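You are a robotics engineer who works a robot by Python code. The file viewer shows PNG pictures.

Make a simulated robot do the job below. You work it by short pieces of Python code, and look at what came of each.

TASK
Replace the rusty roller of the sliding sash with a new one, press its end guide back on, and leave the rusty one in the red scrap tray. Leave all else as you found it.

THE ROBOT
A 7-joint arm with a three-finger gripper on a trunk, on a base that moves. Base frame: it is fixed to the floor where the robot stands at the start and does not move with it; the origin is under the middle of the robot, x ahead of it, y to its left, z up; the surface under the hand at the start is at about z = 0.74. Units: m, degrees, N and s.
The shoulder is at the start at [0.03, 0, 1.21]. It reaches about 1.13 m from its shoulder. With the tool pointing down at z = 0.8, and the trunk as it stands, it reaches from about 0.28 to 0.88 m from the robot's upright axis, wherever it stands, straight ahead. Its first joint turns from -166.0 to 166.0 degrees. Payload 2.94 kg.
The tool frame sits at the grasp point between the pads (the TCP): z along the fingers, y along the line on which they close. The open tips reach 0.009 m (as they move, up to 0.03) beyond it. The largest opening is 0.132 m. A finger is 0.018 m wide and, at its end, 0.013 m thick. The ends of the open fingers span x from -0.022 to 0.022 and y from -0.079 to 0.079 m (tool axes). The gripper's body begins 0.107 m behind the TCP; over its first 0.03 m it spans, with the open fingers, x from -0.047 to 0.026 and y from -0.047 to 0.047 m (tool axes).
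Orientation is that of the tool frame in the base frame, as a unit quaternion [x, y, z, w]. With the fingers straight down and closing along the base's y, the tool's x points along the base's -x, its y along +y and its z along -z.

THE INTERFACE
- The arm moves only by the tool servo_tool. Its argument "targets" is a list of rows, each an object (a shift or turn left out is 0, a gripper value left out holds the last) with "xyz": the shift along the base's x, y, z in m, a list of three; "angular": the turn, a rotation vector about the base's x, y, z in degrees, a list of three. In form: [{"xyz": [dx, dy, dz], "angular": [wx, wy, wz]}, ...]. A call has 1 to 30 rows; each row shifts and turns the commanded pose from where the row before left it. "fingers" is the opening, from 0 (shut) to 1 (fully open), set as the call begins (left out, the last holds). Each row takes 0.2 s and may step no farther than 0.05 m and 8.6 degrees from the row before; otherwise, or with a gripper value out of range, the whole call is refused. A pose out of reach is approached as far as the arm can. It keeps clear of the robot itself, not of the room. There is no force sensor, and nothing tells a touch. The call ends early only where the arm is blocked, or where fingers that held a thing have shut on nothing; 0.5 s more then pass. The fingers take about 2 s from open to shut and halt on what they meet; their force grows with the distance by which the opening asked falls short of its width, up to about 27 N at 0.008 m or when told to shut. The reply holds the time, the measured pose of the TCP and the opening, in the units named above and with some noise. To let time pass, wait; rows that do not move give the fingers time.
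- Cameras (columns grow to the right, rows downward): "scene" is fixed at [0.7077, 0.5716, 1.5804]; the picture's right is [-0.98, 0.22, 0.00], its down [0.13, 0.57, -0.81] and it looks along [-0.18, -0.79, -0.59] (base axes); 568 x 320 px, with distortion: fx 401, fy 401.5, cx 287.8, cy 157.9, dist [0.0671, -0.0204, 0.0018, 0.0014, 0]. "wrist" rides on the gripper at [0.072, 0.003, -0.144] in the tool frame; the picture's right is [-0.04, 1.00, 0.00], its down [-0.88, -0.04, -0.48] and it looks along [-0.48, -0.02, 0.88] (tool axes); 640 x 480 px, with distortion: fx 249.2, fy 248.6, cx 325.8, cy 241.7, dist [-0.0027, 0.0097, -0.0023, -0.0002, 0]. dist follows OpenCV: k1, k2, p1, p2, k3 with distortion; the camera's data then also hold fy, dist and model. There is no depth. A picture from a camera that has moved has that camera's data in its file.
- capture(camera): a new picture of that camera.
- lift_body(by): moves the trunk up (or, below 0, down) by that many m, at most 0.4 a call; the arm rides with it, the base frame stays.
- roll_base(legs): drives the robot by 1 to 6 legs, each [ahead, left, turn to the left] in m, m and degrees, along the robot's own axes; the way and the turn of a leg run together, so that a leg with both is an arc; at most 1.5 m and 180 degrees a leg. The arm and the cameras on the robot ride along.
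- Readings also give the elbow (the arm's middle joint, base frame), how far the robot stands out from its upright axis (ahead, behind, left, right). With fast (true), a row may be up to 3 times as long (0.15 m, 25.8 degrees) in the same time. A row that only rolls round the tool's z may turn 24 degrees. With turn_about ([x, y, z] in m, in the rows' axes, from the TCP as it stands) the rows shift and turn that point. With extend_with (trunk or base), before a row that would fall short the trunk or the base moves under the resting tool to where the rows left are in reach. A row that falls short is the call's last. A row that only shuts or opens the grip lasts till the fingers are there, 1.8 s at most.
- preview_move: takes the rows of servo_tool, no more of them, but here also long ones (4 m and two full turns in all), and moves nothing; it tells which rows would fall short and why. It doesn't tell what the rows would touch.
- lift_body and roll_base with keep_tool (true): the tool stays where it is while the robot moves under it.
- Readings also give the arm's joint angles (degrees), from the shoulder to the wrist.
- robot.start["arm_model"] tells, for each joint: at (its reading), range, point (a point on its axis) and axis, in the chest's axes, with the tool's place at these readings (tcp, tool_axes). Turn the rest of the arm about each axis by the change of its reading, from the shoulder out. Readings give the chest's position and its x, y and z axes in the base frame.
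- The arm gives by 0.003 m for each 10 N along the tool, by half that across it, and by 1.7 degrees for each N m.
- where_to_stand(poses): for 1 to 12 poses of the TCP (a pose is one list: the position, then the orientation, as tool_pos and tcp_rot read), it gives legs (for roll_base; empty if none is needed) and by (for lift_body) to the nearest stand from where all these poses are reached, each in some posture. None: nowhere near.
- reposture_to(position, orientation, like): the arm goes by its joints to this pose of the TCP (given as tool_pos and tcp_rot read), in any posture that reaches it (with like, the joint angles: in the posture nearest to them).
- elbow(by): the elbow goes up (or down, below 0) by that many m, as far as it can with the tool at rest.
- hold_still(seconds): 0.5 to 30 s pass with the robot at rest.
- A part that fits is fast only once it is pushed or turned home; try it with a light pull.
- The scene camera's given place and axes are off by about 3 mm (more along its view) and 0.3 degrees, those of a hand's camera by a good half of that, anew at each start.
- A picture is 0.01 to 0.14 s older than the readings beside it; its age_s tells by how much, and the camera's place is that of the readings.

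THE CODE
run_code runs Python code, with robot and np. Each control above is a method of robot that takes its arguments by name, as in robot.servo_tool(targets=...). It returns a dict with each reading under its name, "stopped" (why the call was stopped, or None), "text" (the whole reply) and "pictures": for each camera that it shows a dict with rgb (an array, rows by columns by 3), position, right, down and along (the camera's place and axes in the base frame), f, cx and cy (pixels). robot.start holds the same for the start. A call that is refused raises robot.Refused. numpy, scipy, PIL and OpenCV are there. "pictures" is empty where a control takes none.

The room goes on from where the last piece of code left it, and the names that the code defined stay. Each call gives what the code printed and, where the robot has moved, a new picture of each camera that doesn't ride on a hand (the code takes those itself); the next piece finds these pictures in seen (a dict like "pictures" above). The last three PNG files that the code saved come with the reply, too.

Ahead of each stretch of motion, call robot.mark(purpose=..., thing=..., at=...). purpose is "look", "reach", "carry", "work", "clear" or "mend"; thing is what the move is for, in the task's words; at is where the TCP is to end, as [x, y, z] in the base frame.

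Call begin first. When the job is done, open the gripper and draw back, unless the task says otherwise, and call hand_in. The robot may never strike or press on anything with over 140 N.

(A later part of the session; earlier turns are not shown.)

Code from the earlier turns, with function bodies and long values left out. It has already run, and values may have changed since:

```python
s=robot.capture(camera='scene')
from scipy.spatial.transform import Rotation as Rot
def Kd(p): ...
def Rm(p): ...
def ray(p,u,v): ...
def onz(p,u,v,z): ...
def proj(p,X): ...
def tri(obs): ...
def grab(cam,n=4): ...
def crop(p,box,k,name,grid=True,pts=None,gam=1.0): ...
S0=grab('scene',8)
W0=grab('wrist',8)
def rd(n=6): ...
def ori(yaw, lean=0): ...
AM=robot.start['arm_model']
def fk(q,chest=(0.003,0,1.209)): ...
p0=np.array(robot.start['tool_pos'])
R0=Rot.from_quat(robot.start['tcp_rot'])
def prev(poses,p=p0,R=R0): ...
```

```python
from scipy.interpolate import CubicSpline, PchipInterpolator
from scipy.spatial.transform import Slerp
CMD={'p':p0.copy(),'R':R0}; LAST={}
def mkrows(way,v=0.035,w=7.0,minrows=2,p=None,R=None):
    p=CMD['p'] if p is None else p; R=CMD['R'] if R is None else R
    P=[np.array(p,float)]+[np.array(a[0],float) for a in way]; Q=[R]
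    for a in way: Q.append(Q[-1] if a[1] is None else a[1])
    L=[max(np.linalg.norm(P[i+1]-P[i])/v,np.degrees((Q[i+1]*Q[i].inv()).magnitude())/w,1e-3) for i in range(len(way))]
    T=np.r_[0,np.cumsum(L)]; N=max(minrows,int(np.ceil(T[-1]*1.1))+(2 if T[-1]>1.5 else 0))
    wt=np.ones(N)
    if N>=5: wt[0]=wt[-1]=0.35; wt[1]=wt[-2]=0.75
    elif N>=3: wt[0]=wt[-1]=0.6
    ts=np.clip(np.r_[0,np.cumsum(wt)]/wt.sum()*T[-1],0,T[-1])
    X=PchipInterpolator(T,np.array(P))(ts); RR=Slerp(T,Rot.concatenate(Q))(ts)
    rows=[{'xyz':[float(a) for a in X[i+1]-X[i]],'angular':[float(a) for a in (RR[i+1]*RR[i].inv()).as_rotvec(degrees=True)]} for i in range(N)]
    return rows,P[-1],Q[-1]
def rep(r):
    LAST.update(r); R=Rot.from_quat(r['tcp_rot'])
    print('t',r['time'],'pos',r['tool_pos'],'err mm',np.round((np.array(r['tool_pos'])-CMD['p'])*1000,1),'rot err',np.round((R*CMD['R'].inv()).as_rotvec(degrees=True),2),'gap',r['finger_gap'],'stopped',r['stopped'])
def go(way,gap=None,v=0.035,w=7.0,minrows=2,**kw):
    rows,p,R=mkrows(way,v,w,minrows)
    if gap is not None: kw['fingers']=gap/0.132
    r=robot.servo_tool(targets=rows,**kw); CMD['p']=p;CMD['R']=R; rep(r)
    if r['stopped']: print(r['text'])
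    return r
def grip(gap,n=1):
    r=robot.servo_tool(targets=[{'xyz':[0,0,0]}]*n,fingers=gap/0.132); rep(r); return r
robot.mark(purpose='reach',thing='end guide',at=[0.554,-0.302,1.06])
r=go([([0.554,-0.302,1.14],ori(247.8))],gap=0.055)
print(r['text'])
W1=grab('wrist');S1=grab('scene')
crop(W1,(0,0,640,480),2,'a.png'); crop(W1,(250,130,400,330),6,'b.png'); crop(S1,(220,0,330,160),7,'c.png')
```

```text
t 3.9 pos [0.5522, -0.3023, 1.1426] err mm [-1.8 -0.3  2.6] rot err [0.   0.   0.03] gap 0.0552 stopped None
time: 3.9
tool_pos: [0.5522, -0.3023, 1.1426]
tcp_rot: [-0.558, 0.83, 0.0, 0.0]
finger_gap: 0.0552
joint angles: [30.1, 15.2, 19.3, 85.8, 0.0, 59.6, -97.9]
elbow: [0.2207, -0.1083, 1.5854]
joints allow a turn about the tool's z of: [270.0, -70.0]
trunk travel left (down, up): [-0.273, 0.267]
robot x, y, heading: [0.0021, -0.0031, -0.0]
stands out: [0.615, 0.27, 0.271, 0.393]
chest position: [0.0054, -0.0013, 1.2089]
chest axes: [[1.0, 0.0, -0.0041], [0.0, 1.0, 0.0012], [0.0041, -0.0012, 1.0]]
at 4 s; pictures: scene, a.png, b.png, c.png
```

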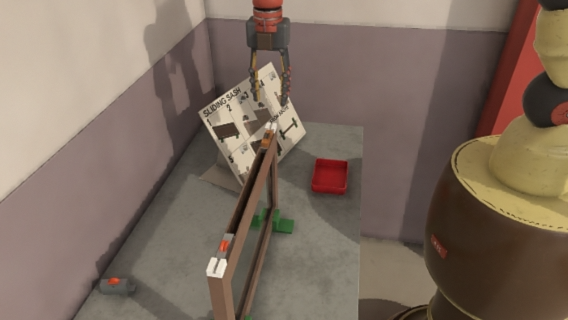

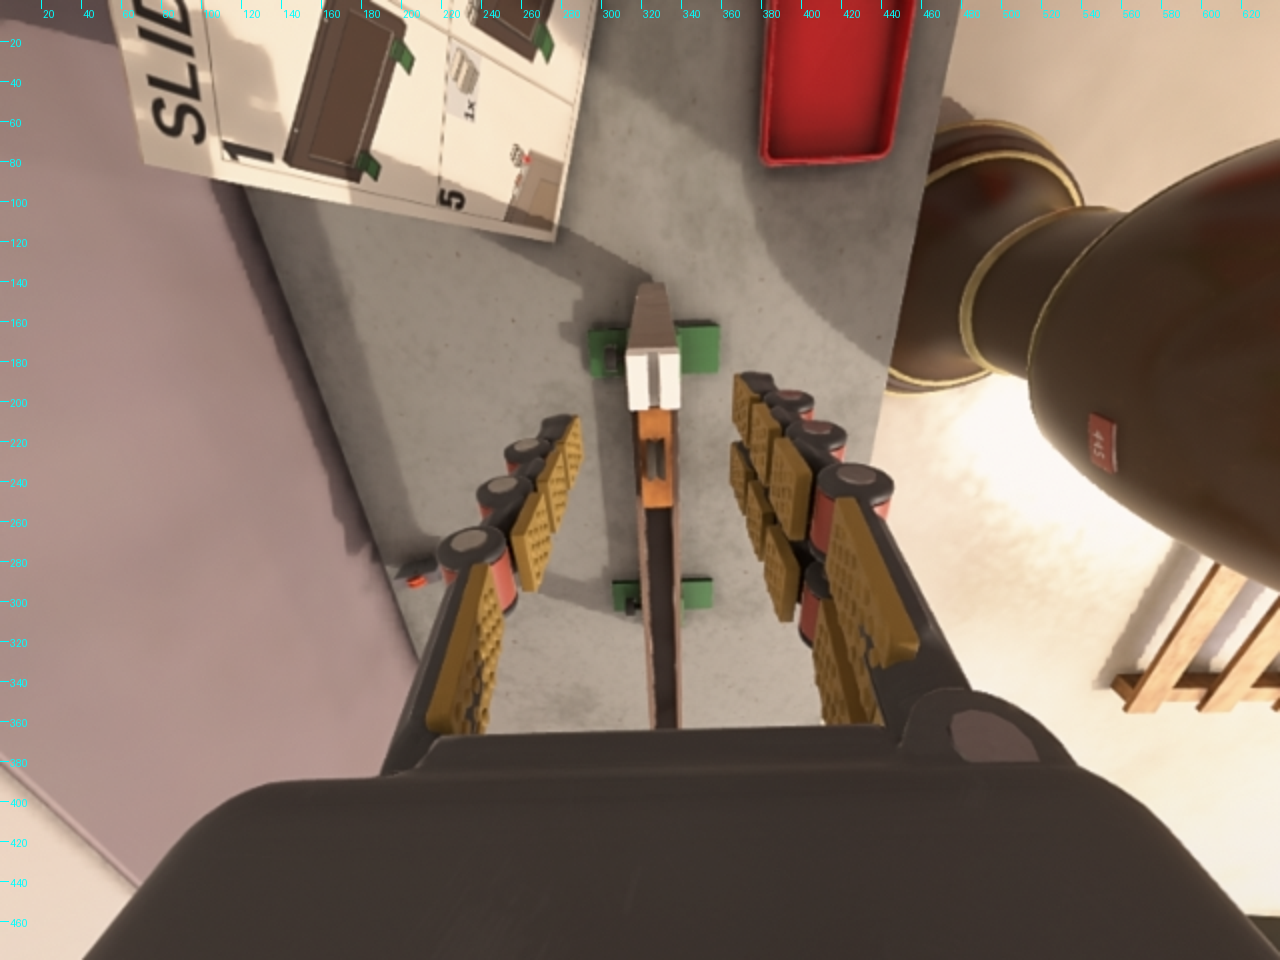

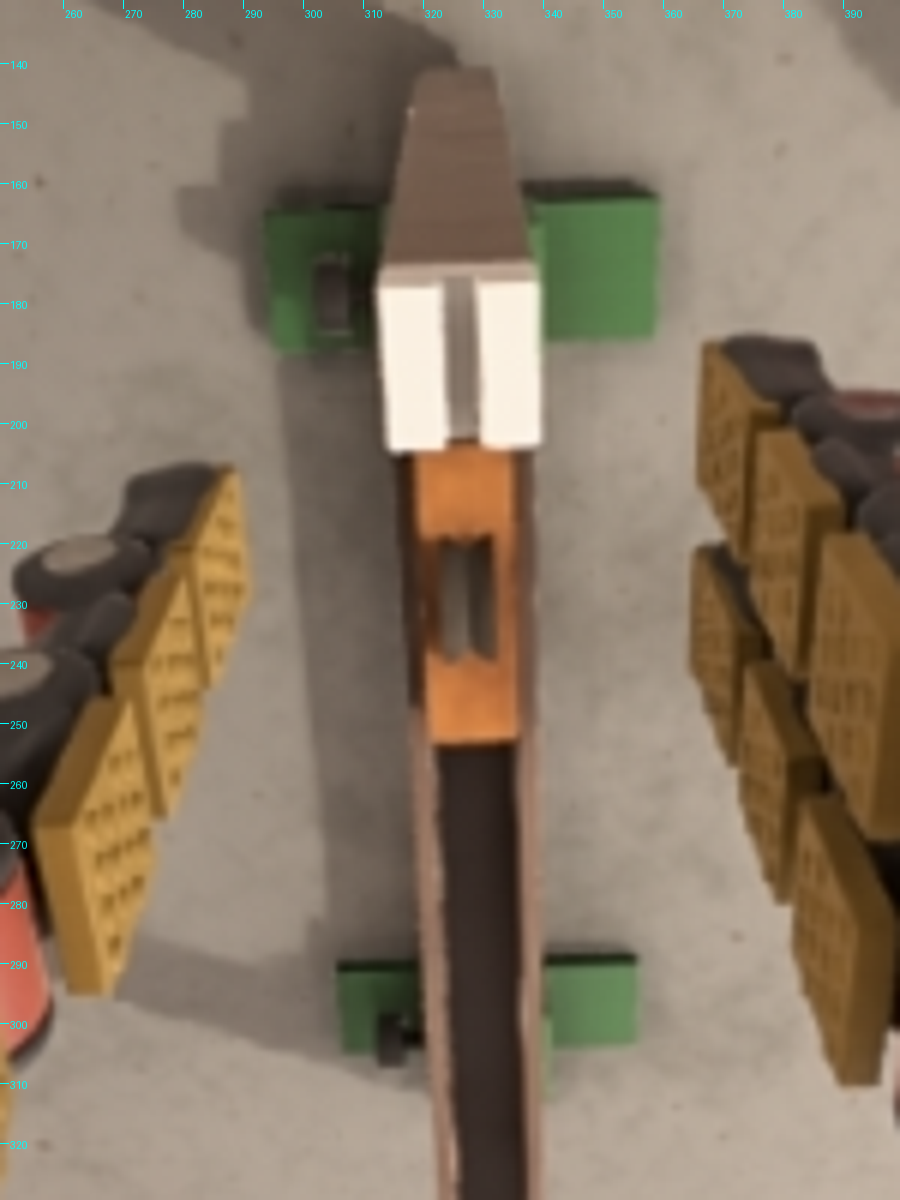

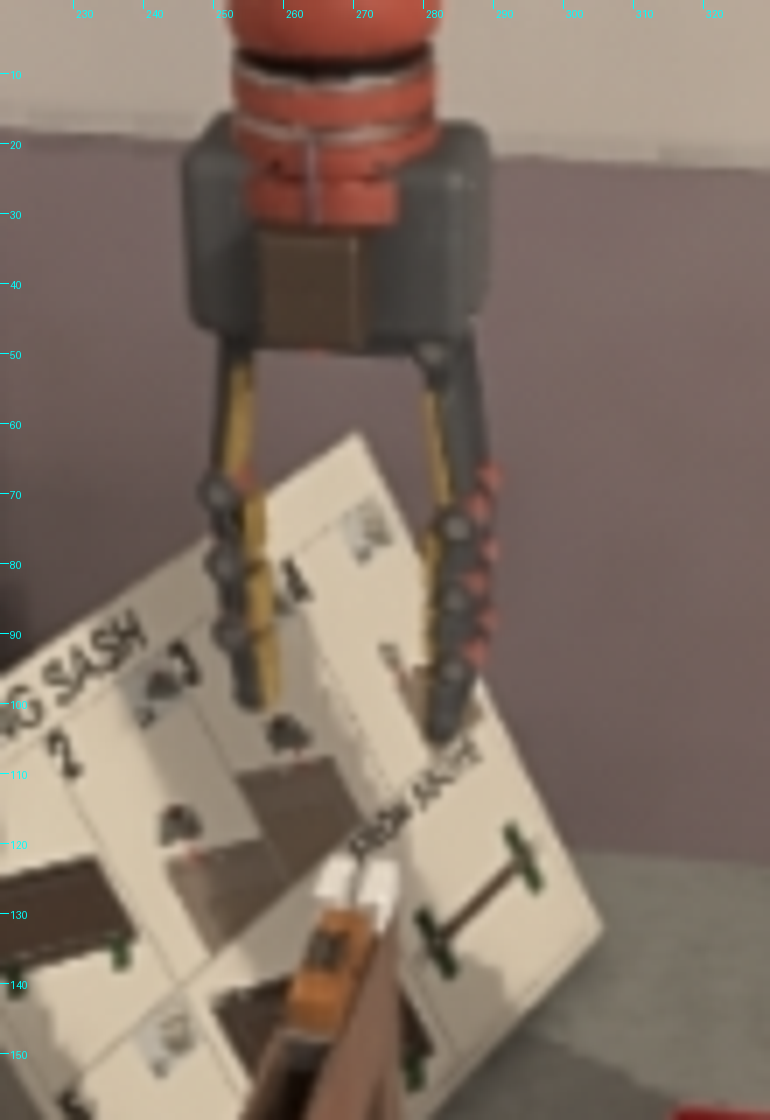

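```python
ang=np.radians(67.8); D=np.array([np.cos(ang),np.sin(ang),0]); Nn=np.array([np.sin(ang),-np.cos(ang),0]); O=np.array([0.554,-0.302,0])
def sf(X): X=np.array(X)-O; return np.round(np.array([X@D,X@Nn,X[2]])*1000,1)
def fs(a,b,z): return O+D*a/1000+Nn*b/1000+np.array([0,0,z/1000])
CP=np.array([0.072,0.003,-0.144])
print(W1['position'],W1['right'],W1['down'],W1['along'])
print([robot.capture(camera='wrist')['pictures']['wrist']['position'] for i in range(4)])
print(robot.capture(camera='wrist').keys())
pts={'g out robot':[(W1,339.2,175.8),(W0,380.3,302.5),(S0,276.2,122.7)],
'g out far':[(W1,312.4,177),(W0,374.3,313.2),(S0,266.8,121.5)],
'g in robot':[(W1,339.6,203.3),(W0,395.3,306.5),(S0,273.5,128.3)],
'g in far':[(W1,314,204.4),(W0,389,317.5),(S0,264.3,127.3)],
'r in robot':[(W1,335.6,252.5),(W0,422.3,315.5),(S0,267.8,142.5)],
'r in far':[(W1,320.7,253.2),(W0,418.5,322.3),(S0,261,142)],
'wheel':[(W1,327.3,229.5),(W0,406.5,316.5),(S0,265.7,134.5)],
'newwheel':[(W1,207.5,290.5),(W0,413.5,343.5),(S0,113.5,280)],
'foot':[(W1,359.3,161.5),(W0,384,216.5),(S0,293.5,219.5)]}
for k,o in pts.items():
    X,e=tri(o[:2]);X2,e2=tri(o);X3,e3=tri([o[0],o[2]]); print(k,sf(X),e,sf(X2),sf(X3),e3)
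p1=np.array(r['tool_pos']);R1=Rot.from_quat(r['tcp_rot'])
def tl(X,p,R): return np.round(R.inv().apply(X-p)*1000,1)
def ontool(P,u,v,p,R,axis,val):
    o,d=ray(P,u,v);o=R.inv().apply(o-p);d=R.inv().apply(d);return np.round((o+d*(val-o[axis])/d[axis])*1000,1)
print('thumb tip',ontool(W1,288.8,207,p1,R1,0,0.009),ontool(W1,291.5,229,p1,R1,0,-0.009))
print('f1 tip',ontool(W1,366.3,186.3,p1,R1,0,0.022),ontool(W1,365.6,209,p1,R1,0,0.004))
print('f2 tip',ontool(W1,365,220.5,p1,R1,0,-0.004),ontool(W1,364.3,241,p1,R1,0,-0.022))
print('scene thumb', ontool(S1,259,101,p1,R1,0,-0.009),ontool(S1,281,105.6,p1,R1,0,-0.022))
crop(W1,(295,160,365,265),10,'a.png')
crop(W1,(180,260,240,310),14,'b.png',gam=0.7)
```

```text
[ 0.5204 -0.3677  1.2856] [-0.909   0.417   0.0007] [0.3671 0.7996 0.4753] [ 0.1976  0.4323 -0.8798]
[array([ 0.5204, -0.3677,  1.2856]), array([ 0.5204, -0.3677,  1.2856]), array([ 0.5204, -0.3677,  1.2856]), array([ 0.5204, -0.3677,  1.2856])]
dict_keys(['stopped', 'text', 'taken', 'pictures'])
g out robot [ -14.9  -16.8 1044. ] [array([-0.1, -0.1]), array([0.1, 0. ])] [ -14.1  -13.7 1043.2] [ -14.1  -13.  1044.5] [array([-4.,  1.]), array([ 1.5, -0. ])]
g out far [ -14.7    8.9 1044.6] [array([0.1, 0.2]), array([-0.1, -0. ])] [ -14.    11.7 1044. ] [ -14.3   12.4 1045.1] [array([-3.6,  0.9]), array([1.4, 0.1])]
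g in robot [  13.5  -16.9 1043.6] [array([0.1, 0.3]), array([-0.1, -0. ])] [  14.4  -13.3 1043. ] [  13.9  -12.2 1044.4] [array([-4.5,  1.1]), array([1.9, 0. ])]
g in far [  13.4    8.9 1045.3] [array([0.3, 0.7]), array([-0.4, -0.1])] [  14.6   12.1 1043.8] [  13.8   12.9 1044.3] [array([-3.5,  0.8]), array([1.5, 0.1])]
r in robot [  72.8  -11.3 1040.1] [array([-0.2, -0.6]), array([0.4, 0.2])] [  74.    -8.8 1039. ] [  74.3   -8.3 1040.1] [array([-2.7,  0.6]), array([1.3, 0.1])]
r in far [  73.7    5.7 1040.3] [array([0. , 0.1]), array([-0., -0.])] [  75.     8.2 1039.2] [  74.7    8.7 1039.8] [array([-2.5,  0.6]), array([1.3, 0.1])]
wheel [  42.2   -3.3 1044.7] [array([0.2, 0.4]), array([-0.3, -0.1])] [  44.5    0.8 1042.1] [  43.7    1.6 1042.6] [array([-4.4,  1. ]), array([2. , 0.1])]
newwheel [336.8 322.4 770.3] [array([-0.1, -0.3]), array([0.3, 0.1])] [330.5 318.3 778.7] [330.7 318.8 780.7] [array([-1.1,  0.4]), array([1. , 0.5])]
foot [ 30.3 -72.6 749.1] [array([0.2, 0.6]), array([-0.5, -0. ])] [ 30.8 -69.6 748.5] [ 30.  -68.  749.1] [array([-2. ,  0.5]), array([ 1.4, -0.2])]
thumb tip [  9.  -25.1  30.8] [ -9.  -25.1  30.9]
f1 tip [22.  31.4 31. ] [ 4.  31.9 33.4]
f2 tip [-4.  31.2 30.2] [-22.   31.3  30.9]
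scene thumb [ -9.  -30.2  27.3] [-22.   27.2  28. ]
at 4 s; pictures: a.png, b.png
```

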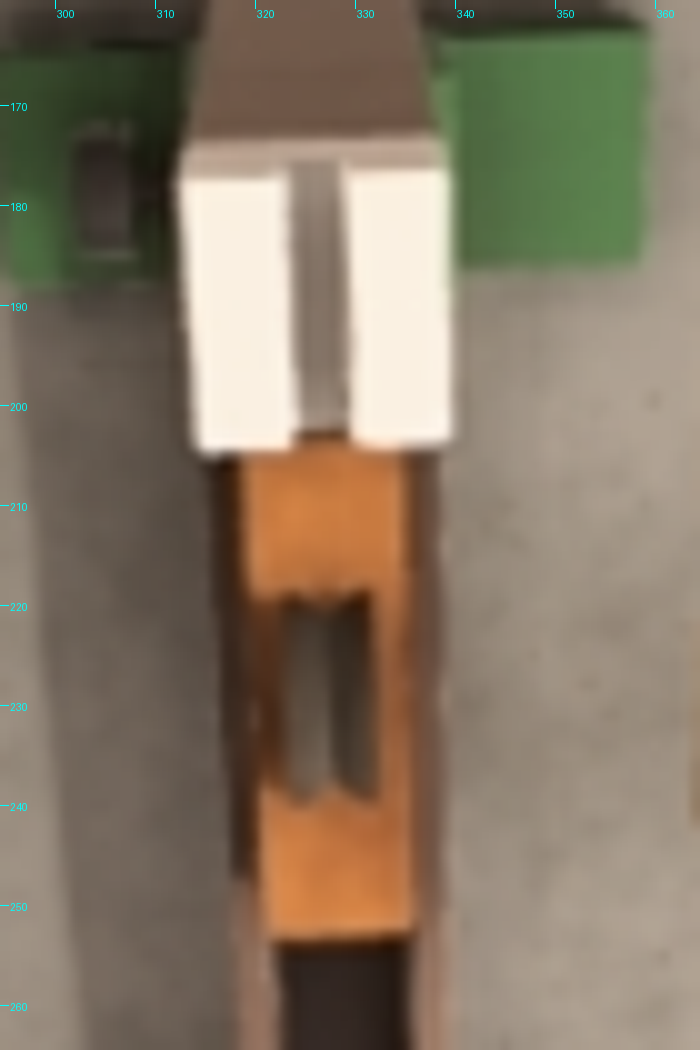

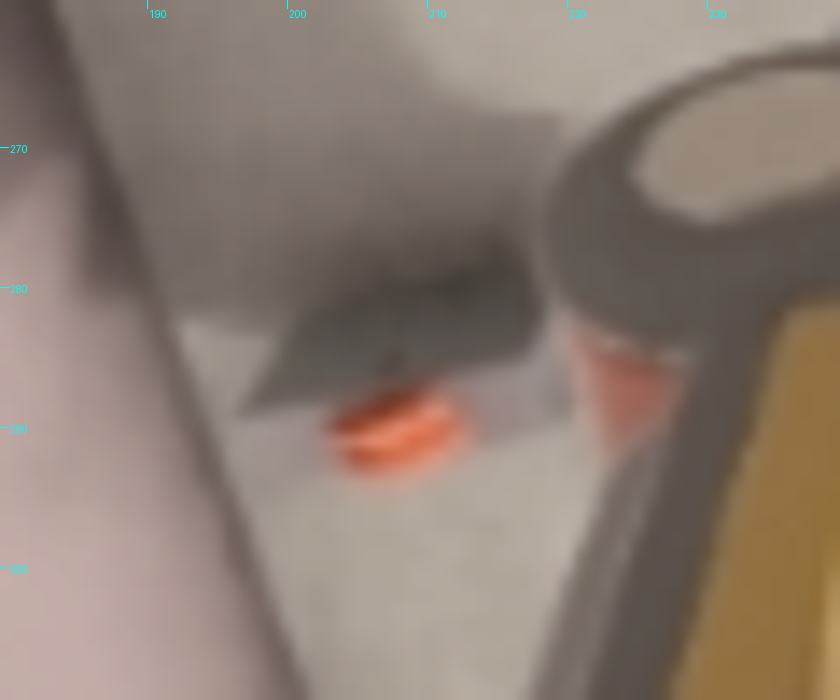

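```python
r=robot.hold_still(seconds=0.5); rep(r)
w=robot.capture(camera='wrist'); q=w['pictures']['wrist']; print(w['taken'])
p=np.array(r['tool_pos']);R=Rot.from_quat(r['tcp_rot'])
print(q['position'],tl(q['position'],p,R),R.inv().apply(Rm(q)))
print(tl(W0['position'],p0,R0),R0.inv().apply(Rm(W0)))
print(tl(W1['position'],p1,R1),R1.inv().apply(Rm(W1)))
print(r['text'])
W1b=grab('wrist'); crop(W1b,(295,160,365,265),10,'a.png')
```

```text
t 4.4 pos [0.553, -0.3016, 1.1421] err mm [-1.   0.4  2.1] rot err [0.   0.   0.03] gap 0.0552 stopped None

[ 0.5223 -0.3674  1.2866] [  72.5    3.6 -144.5] [[-0.0431  0.9991 -0.0025]
 [-0.8786 -0.0392 -0.476 ]
 [-0.4757 -0.0182  0.8794]]
[  72.9    3.1 -143.3] [[-0.0445  0.999   0.0016]
 [-0.8794 -0.0383 -0.4745]
 [-0.474  -0.0225  0.8803]]
[  72.6    4.8 -143. ] [[-0.0431  0.9992 -0.0007]
 [-0.879  -0.0381 -0.4753]
 [-0.4749 -0.0198  0.8798]]
time: 4.4
tool_pos: [0.553, -0.3016, 1.1421]
tcp_rot: [-0.558, 0.83, 0.0, 0.0]
finger_gap: 0.0552
joint angles: [30.1, 15.3, 19.3, 85.7, 0.0, 59.6, -97.9]
elbow: [0.2207, -0.1083, 1.5854]
trunk travel left (down, up): [-0.273, 0.267]
robot x, y, heading: [0.0021, -0.0031, -0.0]
stands out: [0.615, 0.27, 0.271, 0.393]
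chest position: [0.0056, -0.0014, 1.2088]
chest axes: [[1.0, 0.0, -0.0043], [0.0, 1.0, 0.0013], [0.0043, -0.0013, 1.0]]
at 4 s; pictures: scene, a.png
```

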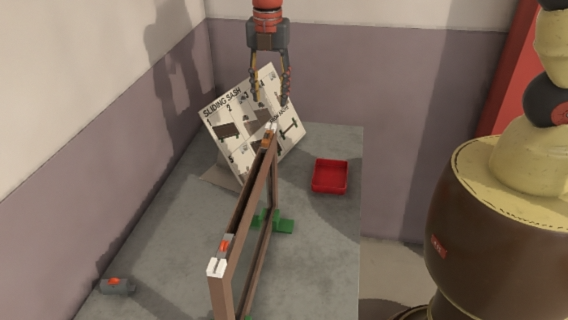

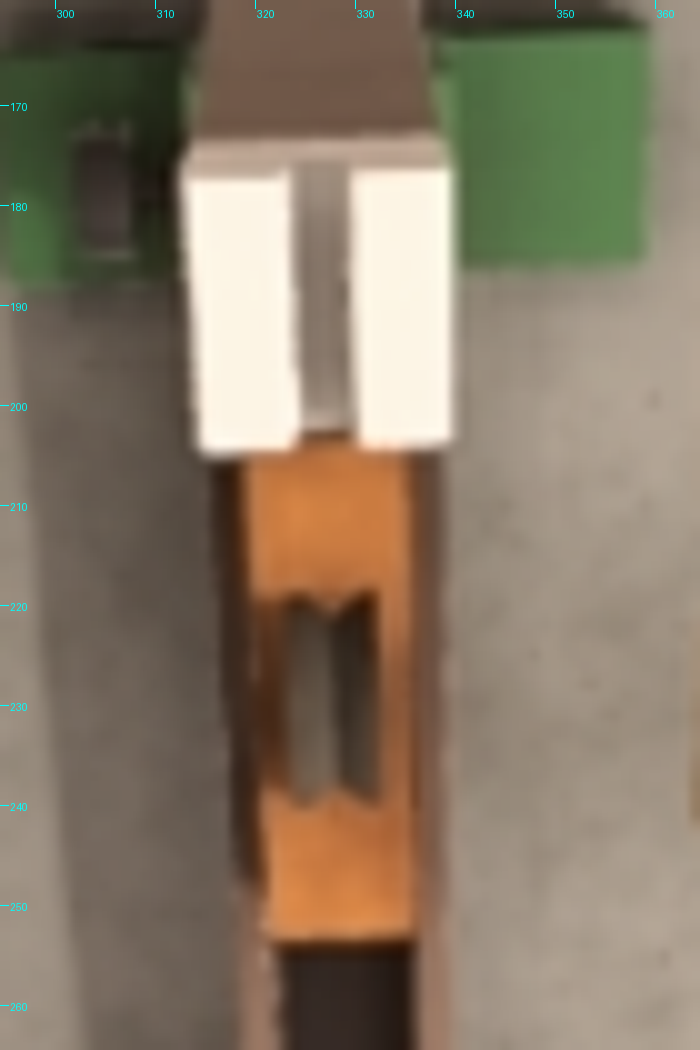

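```python
Mx=np.array([[-0.0435,0.9991,-0.0005],[-0.879,-0.0385,-0.4753],[-0.4749,-0.0201,0.8798]]); u_,s_,v_=np.linalg.svd(Mx); Mx=u_@v_
CP=np.array([0.0724,0.0017,-0.144])
def fix(P,p,R):
    P=dict(P); P['position']=np.array(p)+R.apply(CP); P['right'],P['down'],P['along']=R.apply(Mx); P['tp']=np.array(p);P['tR']=R; return P
CMD['p']=np.array([0.5525,-0.3019,1.1422])
W1c=fix(W1b,CMD['p'],CMD['R']); W0c=fix(W0,[0.3064,-0.3936,1.2272],R0)
def onb(P,u,v,b):
    o,d=ray(P,u,v); t=(b/1000-(o-O)@Nn)/(d@Nn); return sf(o+t*d)
def ona(P,u,v,a):
    o,d=ray(P,u,v); t=(a/1000-(o-O)@D)/(d@D); return sf(o+t*d)
for k,o in pts.items():
    X,e=tri([(W1c,o[0][1]+.3,o[0][2]+.1),(W0c,)+o[1][1:]]);print(k,sf(X),e)
print('guide bottom',onb(W0c,379.8,297.7,-14.5),onb(W0c,393.3,301.5,-14.5),'top',onb(W0c,380.3,302.5,-14.5),onb(W0c,395.3,306.5,-14.5))
print('rail',onb(W0c,410,306.7,-13),onb(W0c,430,313,-13))
print('L guide', onb(S0,221.7,277.5,-12),onb(S0,220.5,273,-12),onb(S0,225.5,258.3,-12),onb(S0,226.6,263.8,-12))
print('tool',sf(CMD['p']))
for uv in [(312.7,177.1),(339.5,176.3),(339.8,203.6),(314.5,204.8)]: print(sf(onz(W1c,*uv,1.044)))
# rail edges along the picture
g=W1c['rgb'].astype(float).mean(2)
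for v in (260,280,300,320,340,360):
    row=g[v,310:350]; dark=np.where(row<75)[0]+310
    print(v,np.round(row[5:36]).astype(int))
print([proj(W1c,fs(a,-1,1030))[0] for a in (80,110,140,170,200,240,280)])
print('thumb tip',ontool(W1c,288.8,207,CMD['p'],CMD['R'],0,0.009),ontool(W1c,366.3,186.3,CMD['p'],CMD['R'],0,0.022))
```

```text
g out robot [ -13.5  -14.  1042. ] [array([-0.1, -0.2]), array([0.1, 0. ])]
g out far [ -13.3   12.  1042.5] [array([0.1, 0.2]), array([-0.1, -0. ])]
g in robot [  15.2  -14.1 1041.5] [array([0.1, 0.2]), array([-0.1, -0. ])]
g in far [  15.1   12.1 1043.2] [array([0.3, 0.6]), array([-0.4, -0.1])]
r in robot [  75.1   -8.3 1038. ] [array([-0.2, -0.6]), array([0.4, 0.2])]
r in far [  76.1    8.8 1038.2] [array([0., 0.]), array([-0., -0.])]
wheel [  44.3   -0.3 1042.6] [array([0.1, 0.4]), array([-0.3, -0.1])]
newwheel [342.2 328.4 766. ] [array([-0. , -0.1]), array([0.1, 0. ])]
foot [ 32.2 -70.5 745.5] [array([0.3, 0.6]), array([-0.5, -0. ])]
guide bottom [ -12.3  -14.5 1029.6] [  14.5  -14.5 1029.5] top [ -14.1  -14.5 1042.7] [  15.1  -14.5 1042.1]
rail [  49.5  -13.  1028.7] [  90.6  -13.  1030.5]
L guide [ 471.1  -12.  1037.8] [ 473.3  -12.  1051.6] [ 445.3  -12.  1054. ] [ 443.6  -12.  1038.3]
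tool [  -0.5   -1.4 1142.2]
[ -13.8   12.  1044. ]
[ -13.5  -13.9 1044. ]
[  14.3  -13.8 1044. ]
[  14.4   12.1 1044. ]
260 [ 93  93  92  95 110 121 119 100  57  41  42  43  44  43  42  41  38  34
  31  27  30  71 117 126 128 141 148 150 148 149 150]
280 [ 84  79  77  75  84 113 124 126 112  64  45  48  47  46  46  44  42  41
  38  35  36  70 110 130 131 133 133 134 135 134 134]
300 [ 27  28  37  35  31  49 115 130 135 120  62  46  49  50  49  49  49  47
  45  42  38  41  85 124 129 136 125  96  93  97 100]
320 [170 171 171 171 170 170 169 154 122 126 140  82  48  48  48  48  47  46
  44  42  40  41  73 114 128 142 166 166 165 165 166]
340 [170 169 169 170 171 170 170 171 152 128 124 113  71  50  50  50  50  48
  47  46  44  39  40  79 127 133 170 172 170 170 170]
360 [166 166 166 167 167 167 166 165 166 164 130 132 123  68  45  45  46  47
  47  46  45  41  46  92 128 132 162 171 171 171 171]
[array([329.4585, 252.2728]), array([330.3292, 272.7562]), array([331.1226, 291.4295]), array([331.8486, 308.5224]), array([332.5155, 324.2286]), array([333.3249, 343.2934]), array([334.0557, 360.5064])]
thumb tip [  9.  -28.2  29.4] [22.  28.2 29.4]
at 4 s; pictures: none, as the robot has not moved
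```

```python
YAW=247.5
G=fs(0.7,-1.0,1061)
robot.mark(purpose='reach',thing='end guide',at=list(map(float,G)))
r=go([(G,ori(YAW))],v=0.025)
W2=fix(grab('wrist'),CMD['p'],CMD['R']);S2=grab('scene')
def box(a0,a1,b0,b1,z): return [fs(a,b,z) for a in(a0,a1) for b in(b0,b1)]
crop(W2,(260,160,400,320),7,'a.png',pts=proj(W2,box(-13.4,15,-14,12,1042.3)+box(15,75.5,-8.8,8.4,1038))); crop(S2,(235,85,305,165),12,'c.png')
```

```text
t 6.0 pos [0.551, -0.3, 1.0616] err mm [-2.3  1.   0.6] rot err [ 0.1  -0.35 -0.18] gap 0.0552 stopped None
at 6 s; pictures: scene, a.png, c.png
```

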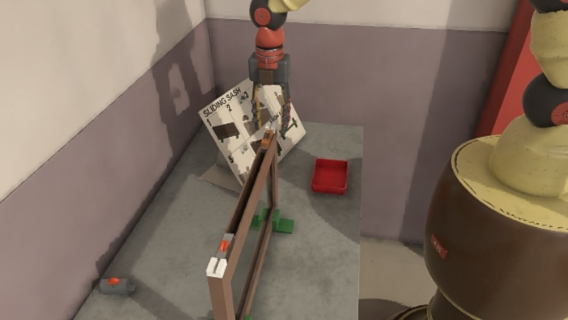

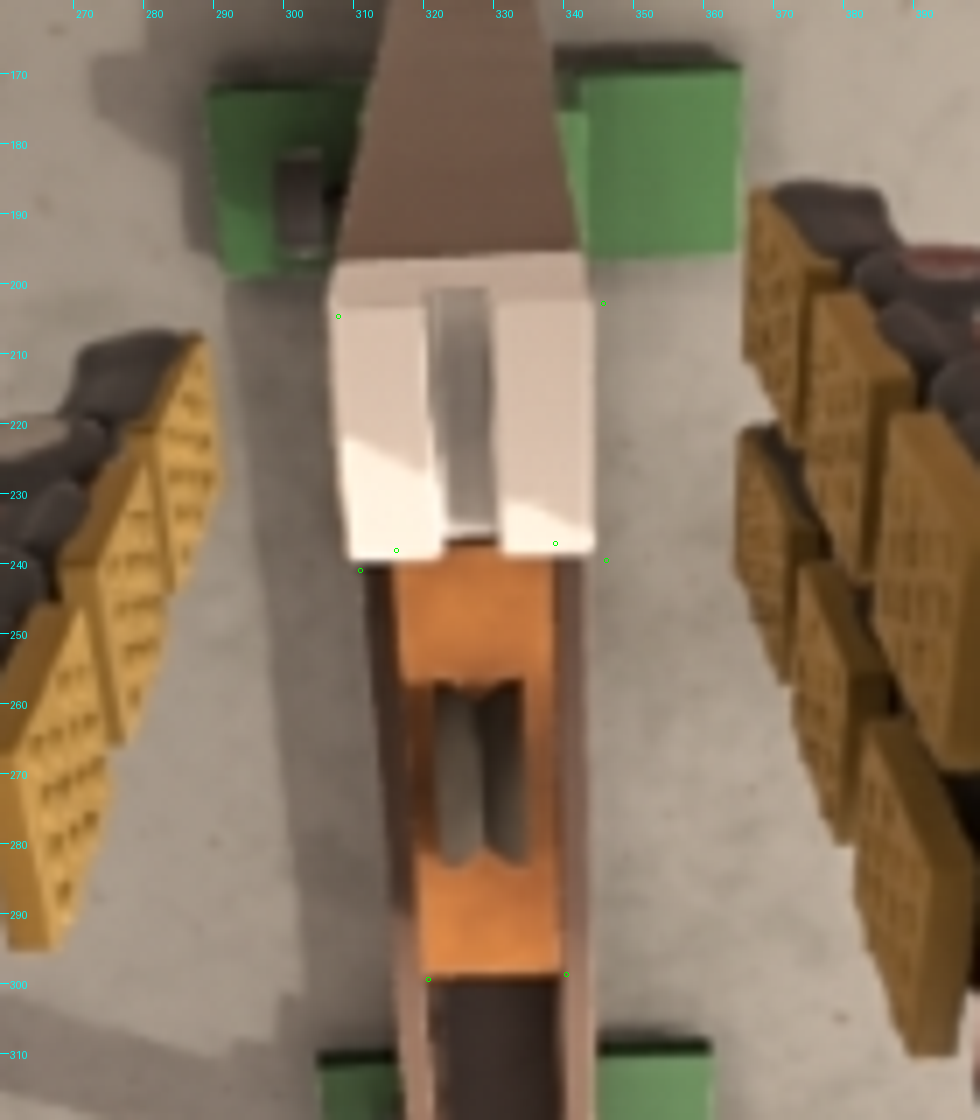

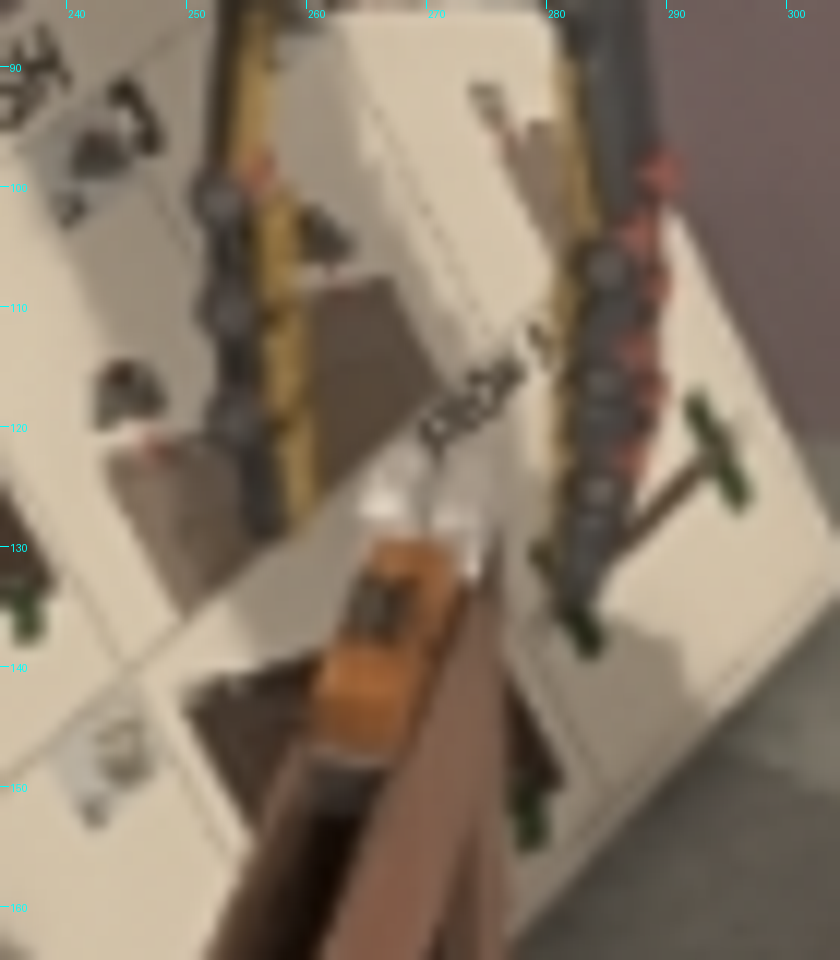

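```python
print(W2['position'],robot.capture(camera='wrist')['pictures']['wrist']['position'])
r=go([(CMD['p']+Nn*0.001,None)],gap=0.012,minrows=6)
W3raw=grab('wrist');W3=fix(W3raw,CMD['p'],CMD['R']);S3=grab('scene')
print(W3['position'],W3raw['position'])
crop(W3,(260,160,400,320),7,'a.png',pts=proj(W3,box(-13.4,15,-14,12,1042.3)+box(15,75.5,-8.8,8.4,1038))); crop(S3,(235,85,305,165),12,'c.png')
GP=(CMD['p'].copy(),CMD['R'],r)
```

```text
[ 0.5241 -0.3672  1.205 ] [ 0.5188 -0.366   1.2059]
t 8.1 pos [0.5523, -0.2987, 1.0604] err mm [-2.   2.7 -0.6] rot err [ 0.19  0.13 -0.18] gap 0.0262 stopped None
[ 0.525  -0.3676  1.205 ] [ 0.5204 -0.3663  1.2048]
at 8 s; pictures: scene, a.png, c.png
```

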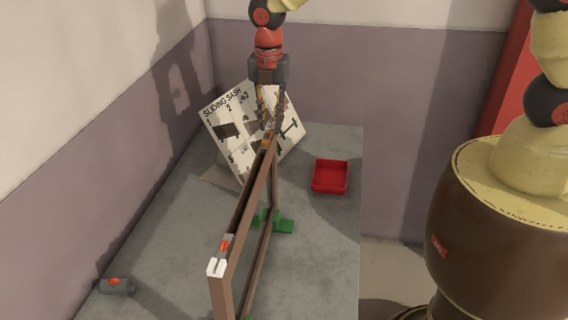

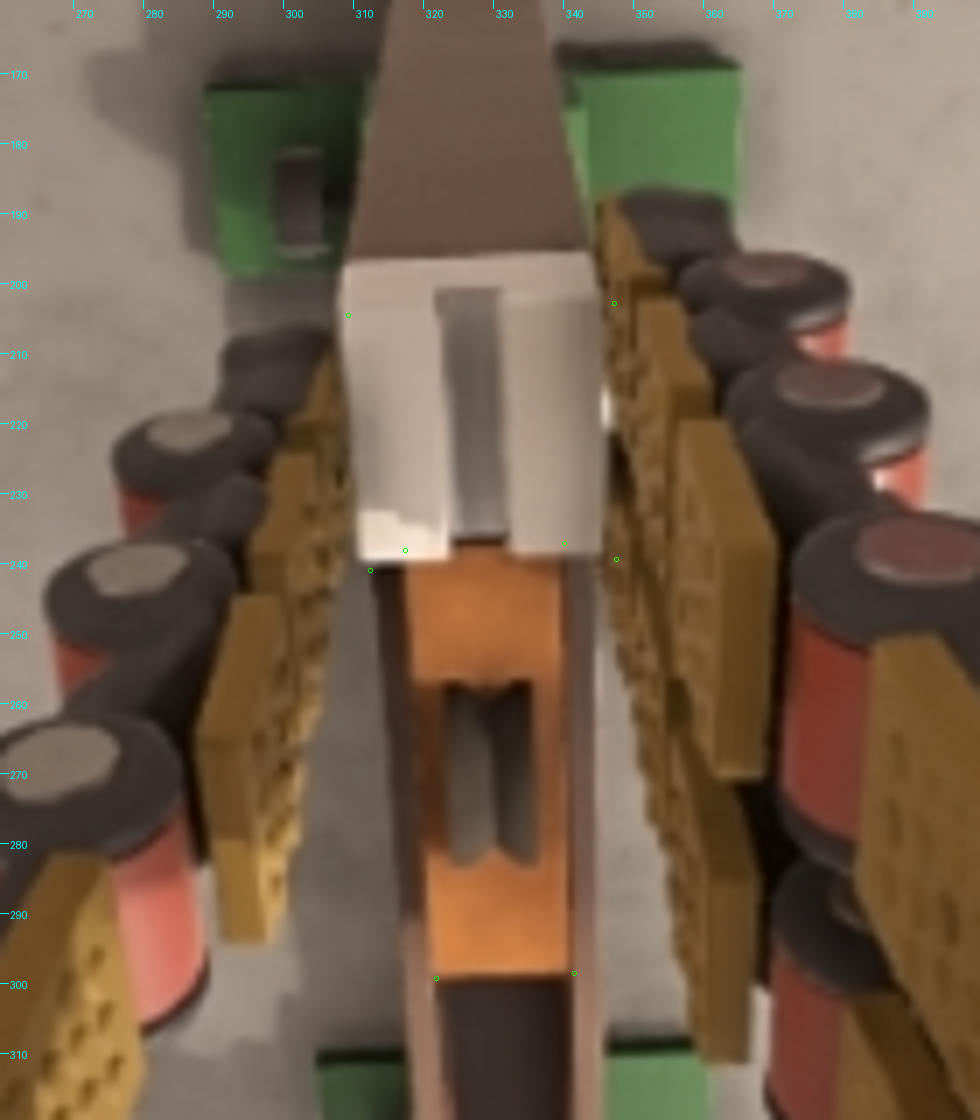

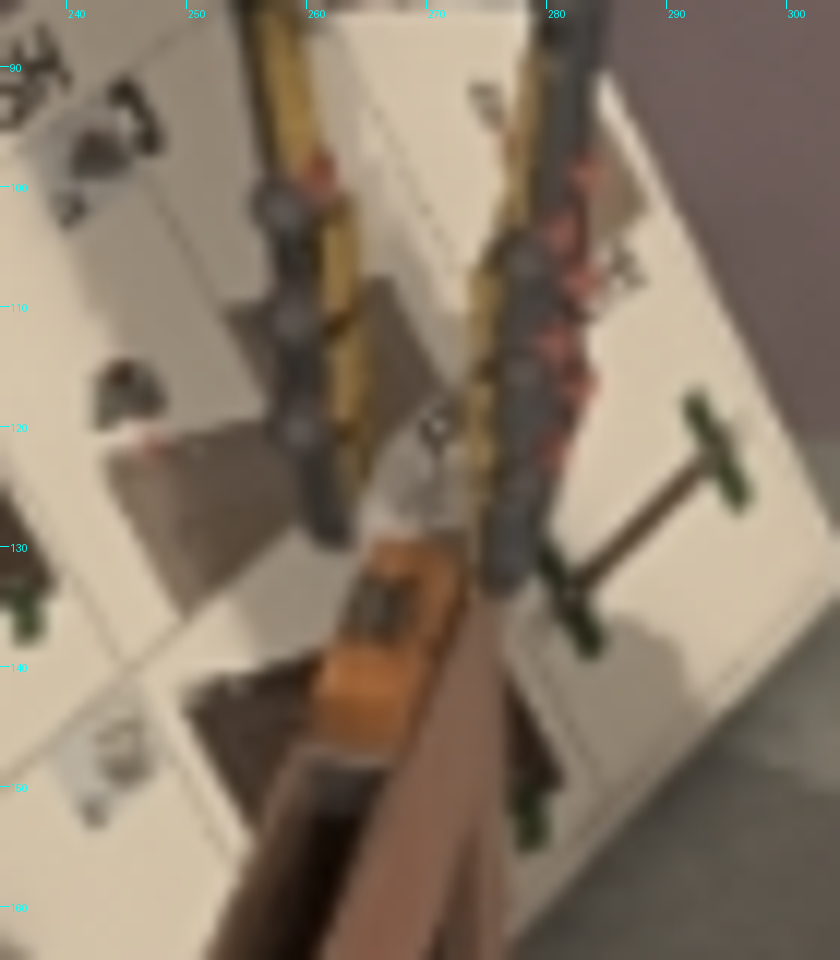

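```python
T=CMD['p']+[0,0,0.016]
robot.mark(purpose='work',thing='end guide',at=list(map(float,T)))
r=go([(T,None)],v=0.003)
W4raw=grab('wrist');W4=fix(W4raw,CMD['p'],CMD['R']);S4=grab('scene')
crop(W4,(260,160,400,320),7,'a.png',pts=proj(W4,box(-13.4,15,-14,12,1042.3)+box(15,75.5,-8.8,8.4,1038))); crop(S4,(235,85,305,165),12,'c.png')
```

```text
t 9.9 pos [0.5554, -0.2994, 1.0777] err mm [1.1 2.  0.7] rot err [ 0.1   0.06 -0.18] gap 0.0262 stopped None
at 10 s; pictures: scene, a.png, c.png
```

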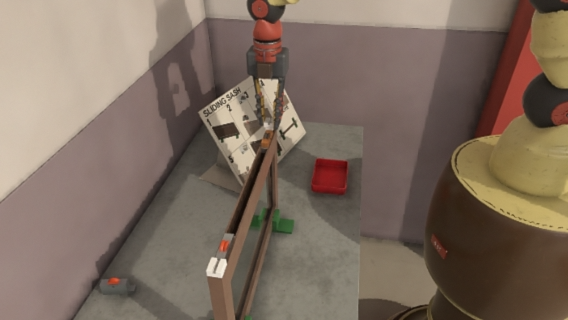

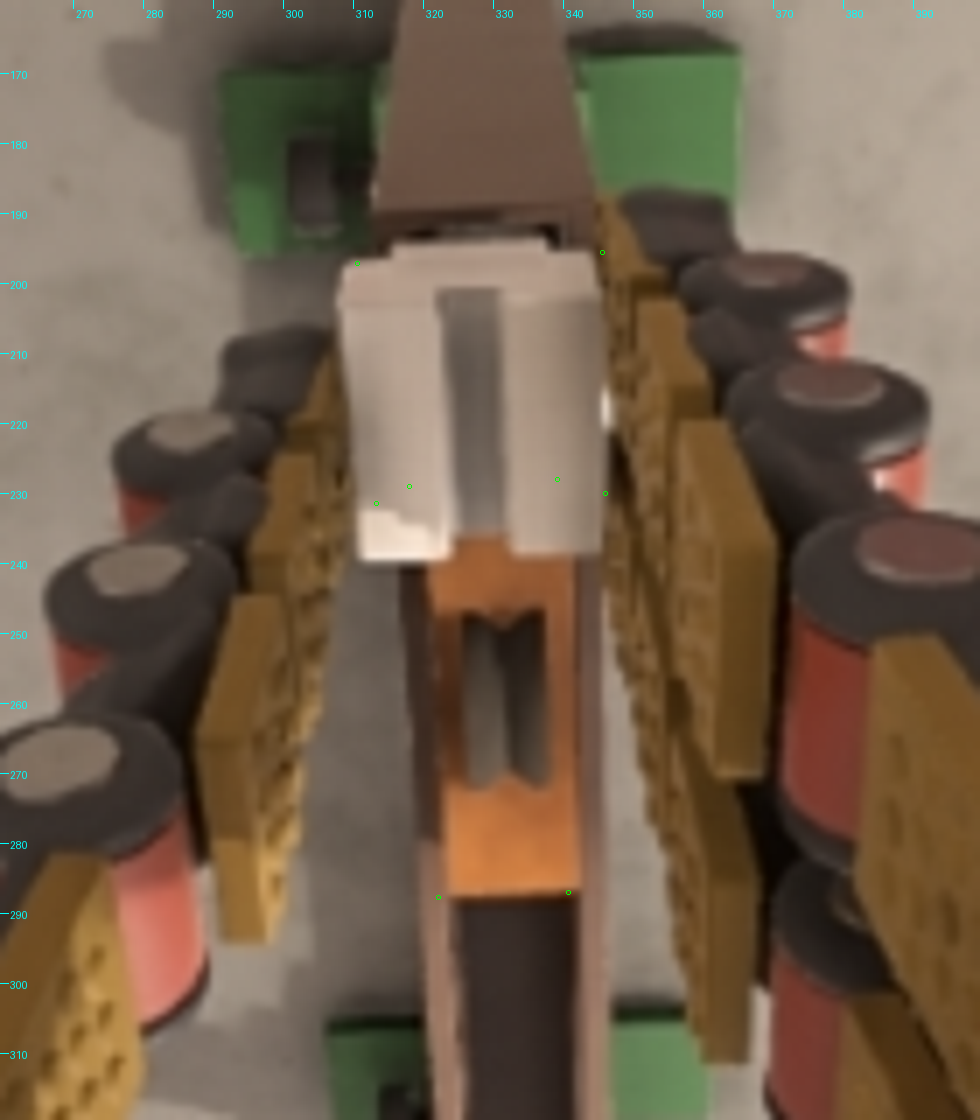

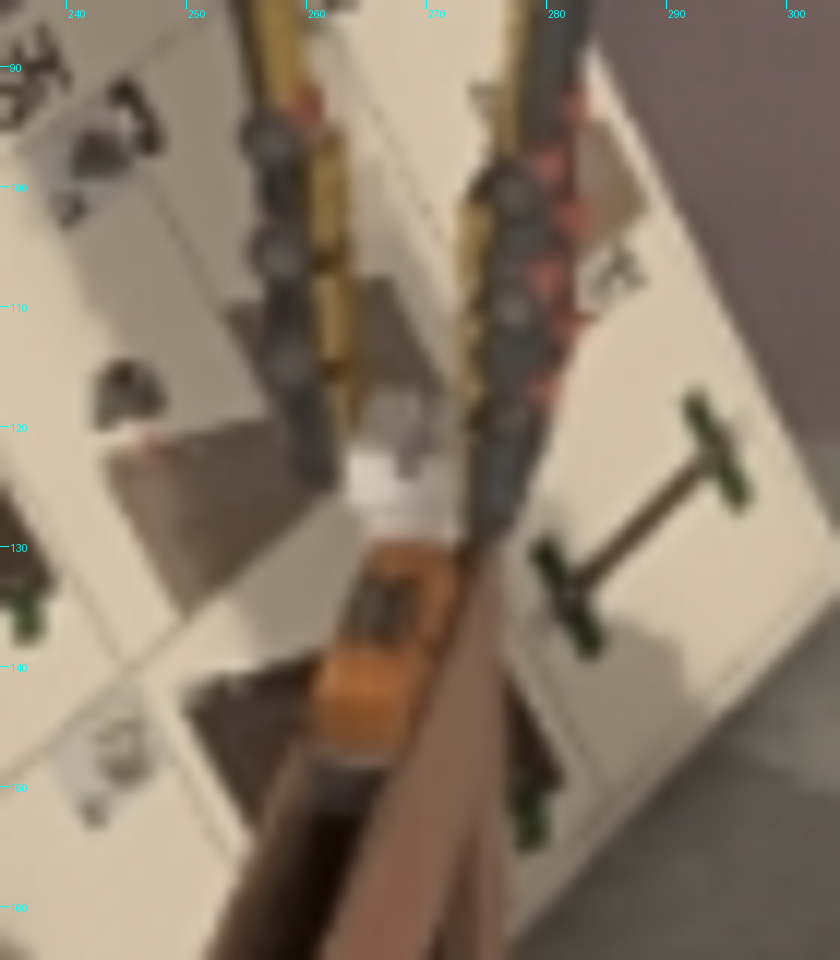

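```python
PK=fs(0,-135,820)
robot.mark(purpose='carry',thing='end guide',at=list(map(float,fs(0,-135,782))))
r=go([(fs(-3,-8,1100),None),(fs(-3,-70,1105),None),(fs(0,-128,1040),None),(fs(0,-135,930),None),(PK,None)],v=0.035)
W5raw=grab('wrist');W5=fix(W5raw,CMD['p'],CMD['R']);S5=grab('scene')
print(W5['position'],W5raw['position'],r['joint angles'])
crop(W5,(0,0,640,480),2,'a.png');crop(W5,(280,170,380,270),9,'b.png'); crop(S5,(275,165,345,245),12,'c.png',gam=0.8)
```

```text
t 14.0 pos [0.43, -0.2499, 0.8191] err mm [ 1.   1.1 -0.9] rot err [ 0.1   0.06 -0.18] gap 0.0262 stopped None
[ 0.3997 -0.3172  0.964 ] [ 0.3983 -0.3164  0.9635] [32.3, 22.9, 42.0, 98.1, 0.7, 16.8, -100.2]
at 14 s; pictures: scene, a.png, b.png, c.png
```

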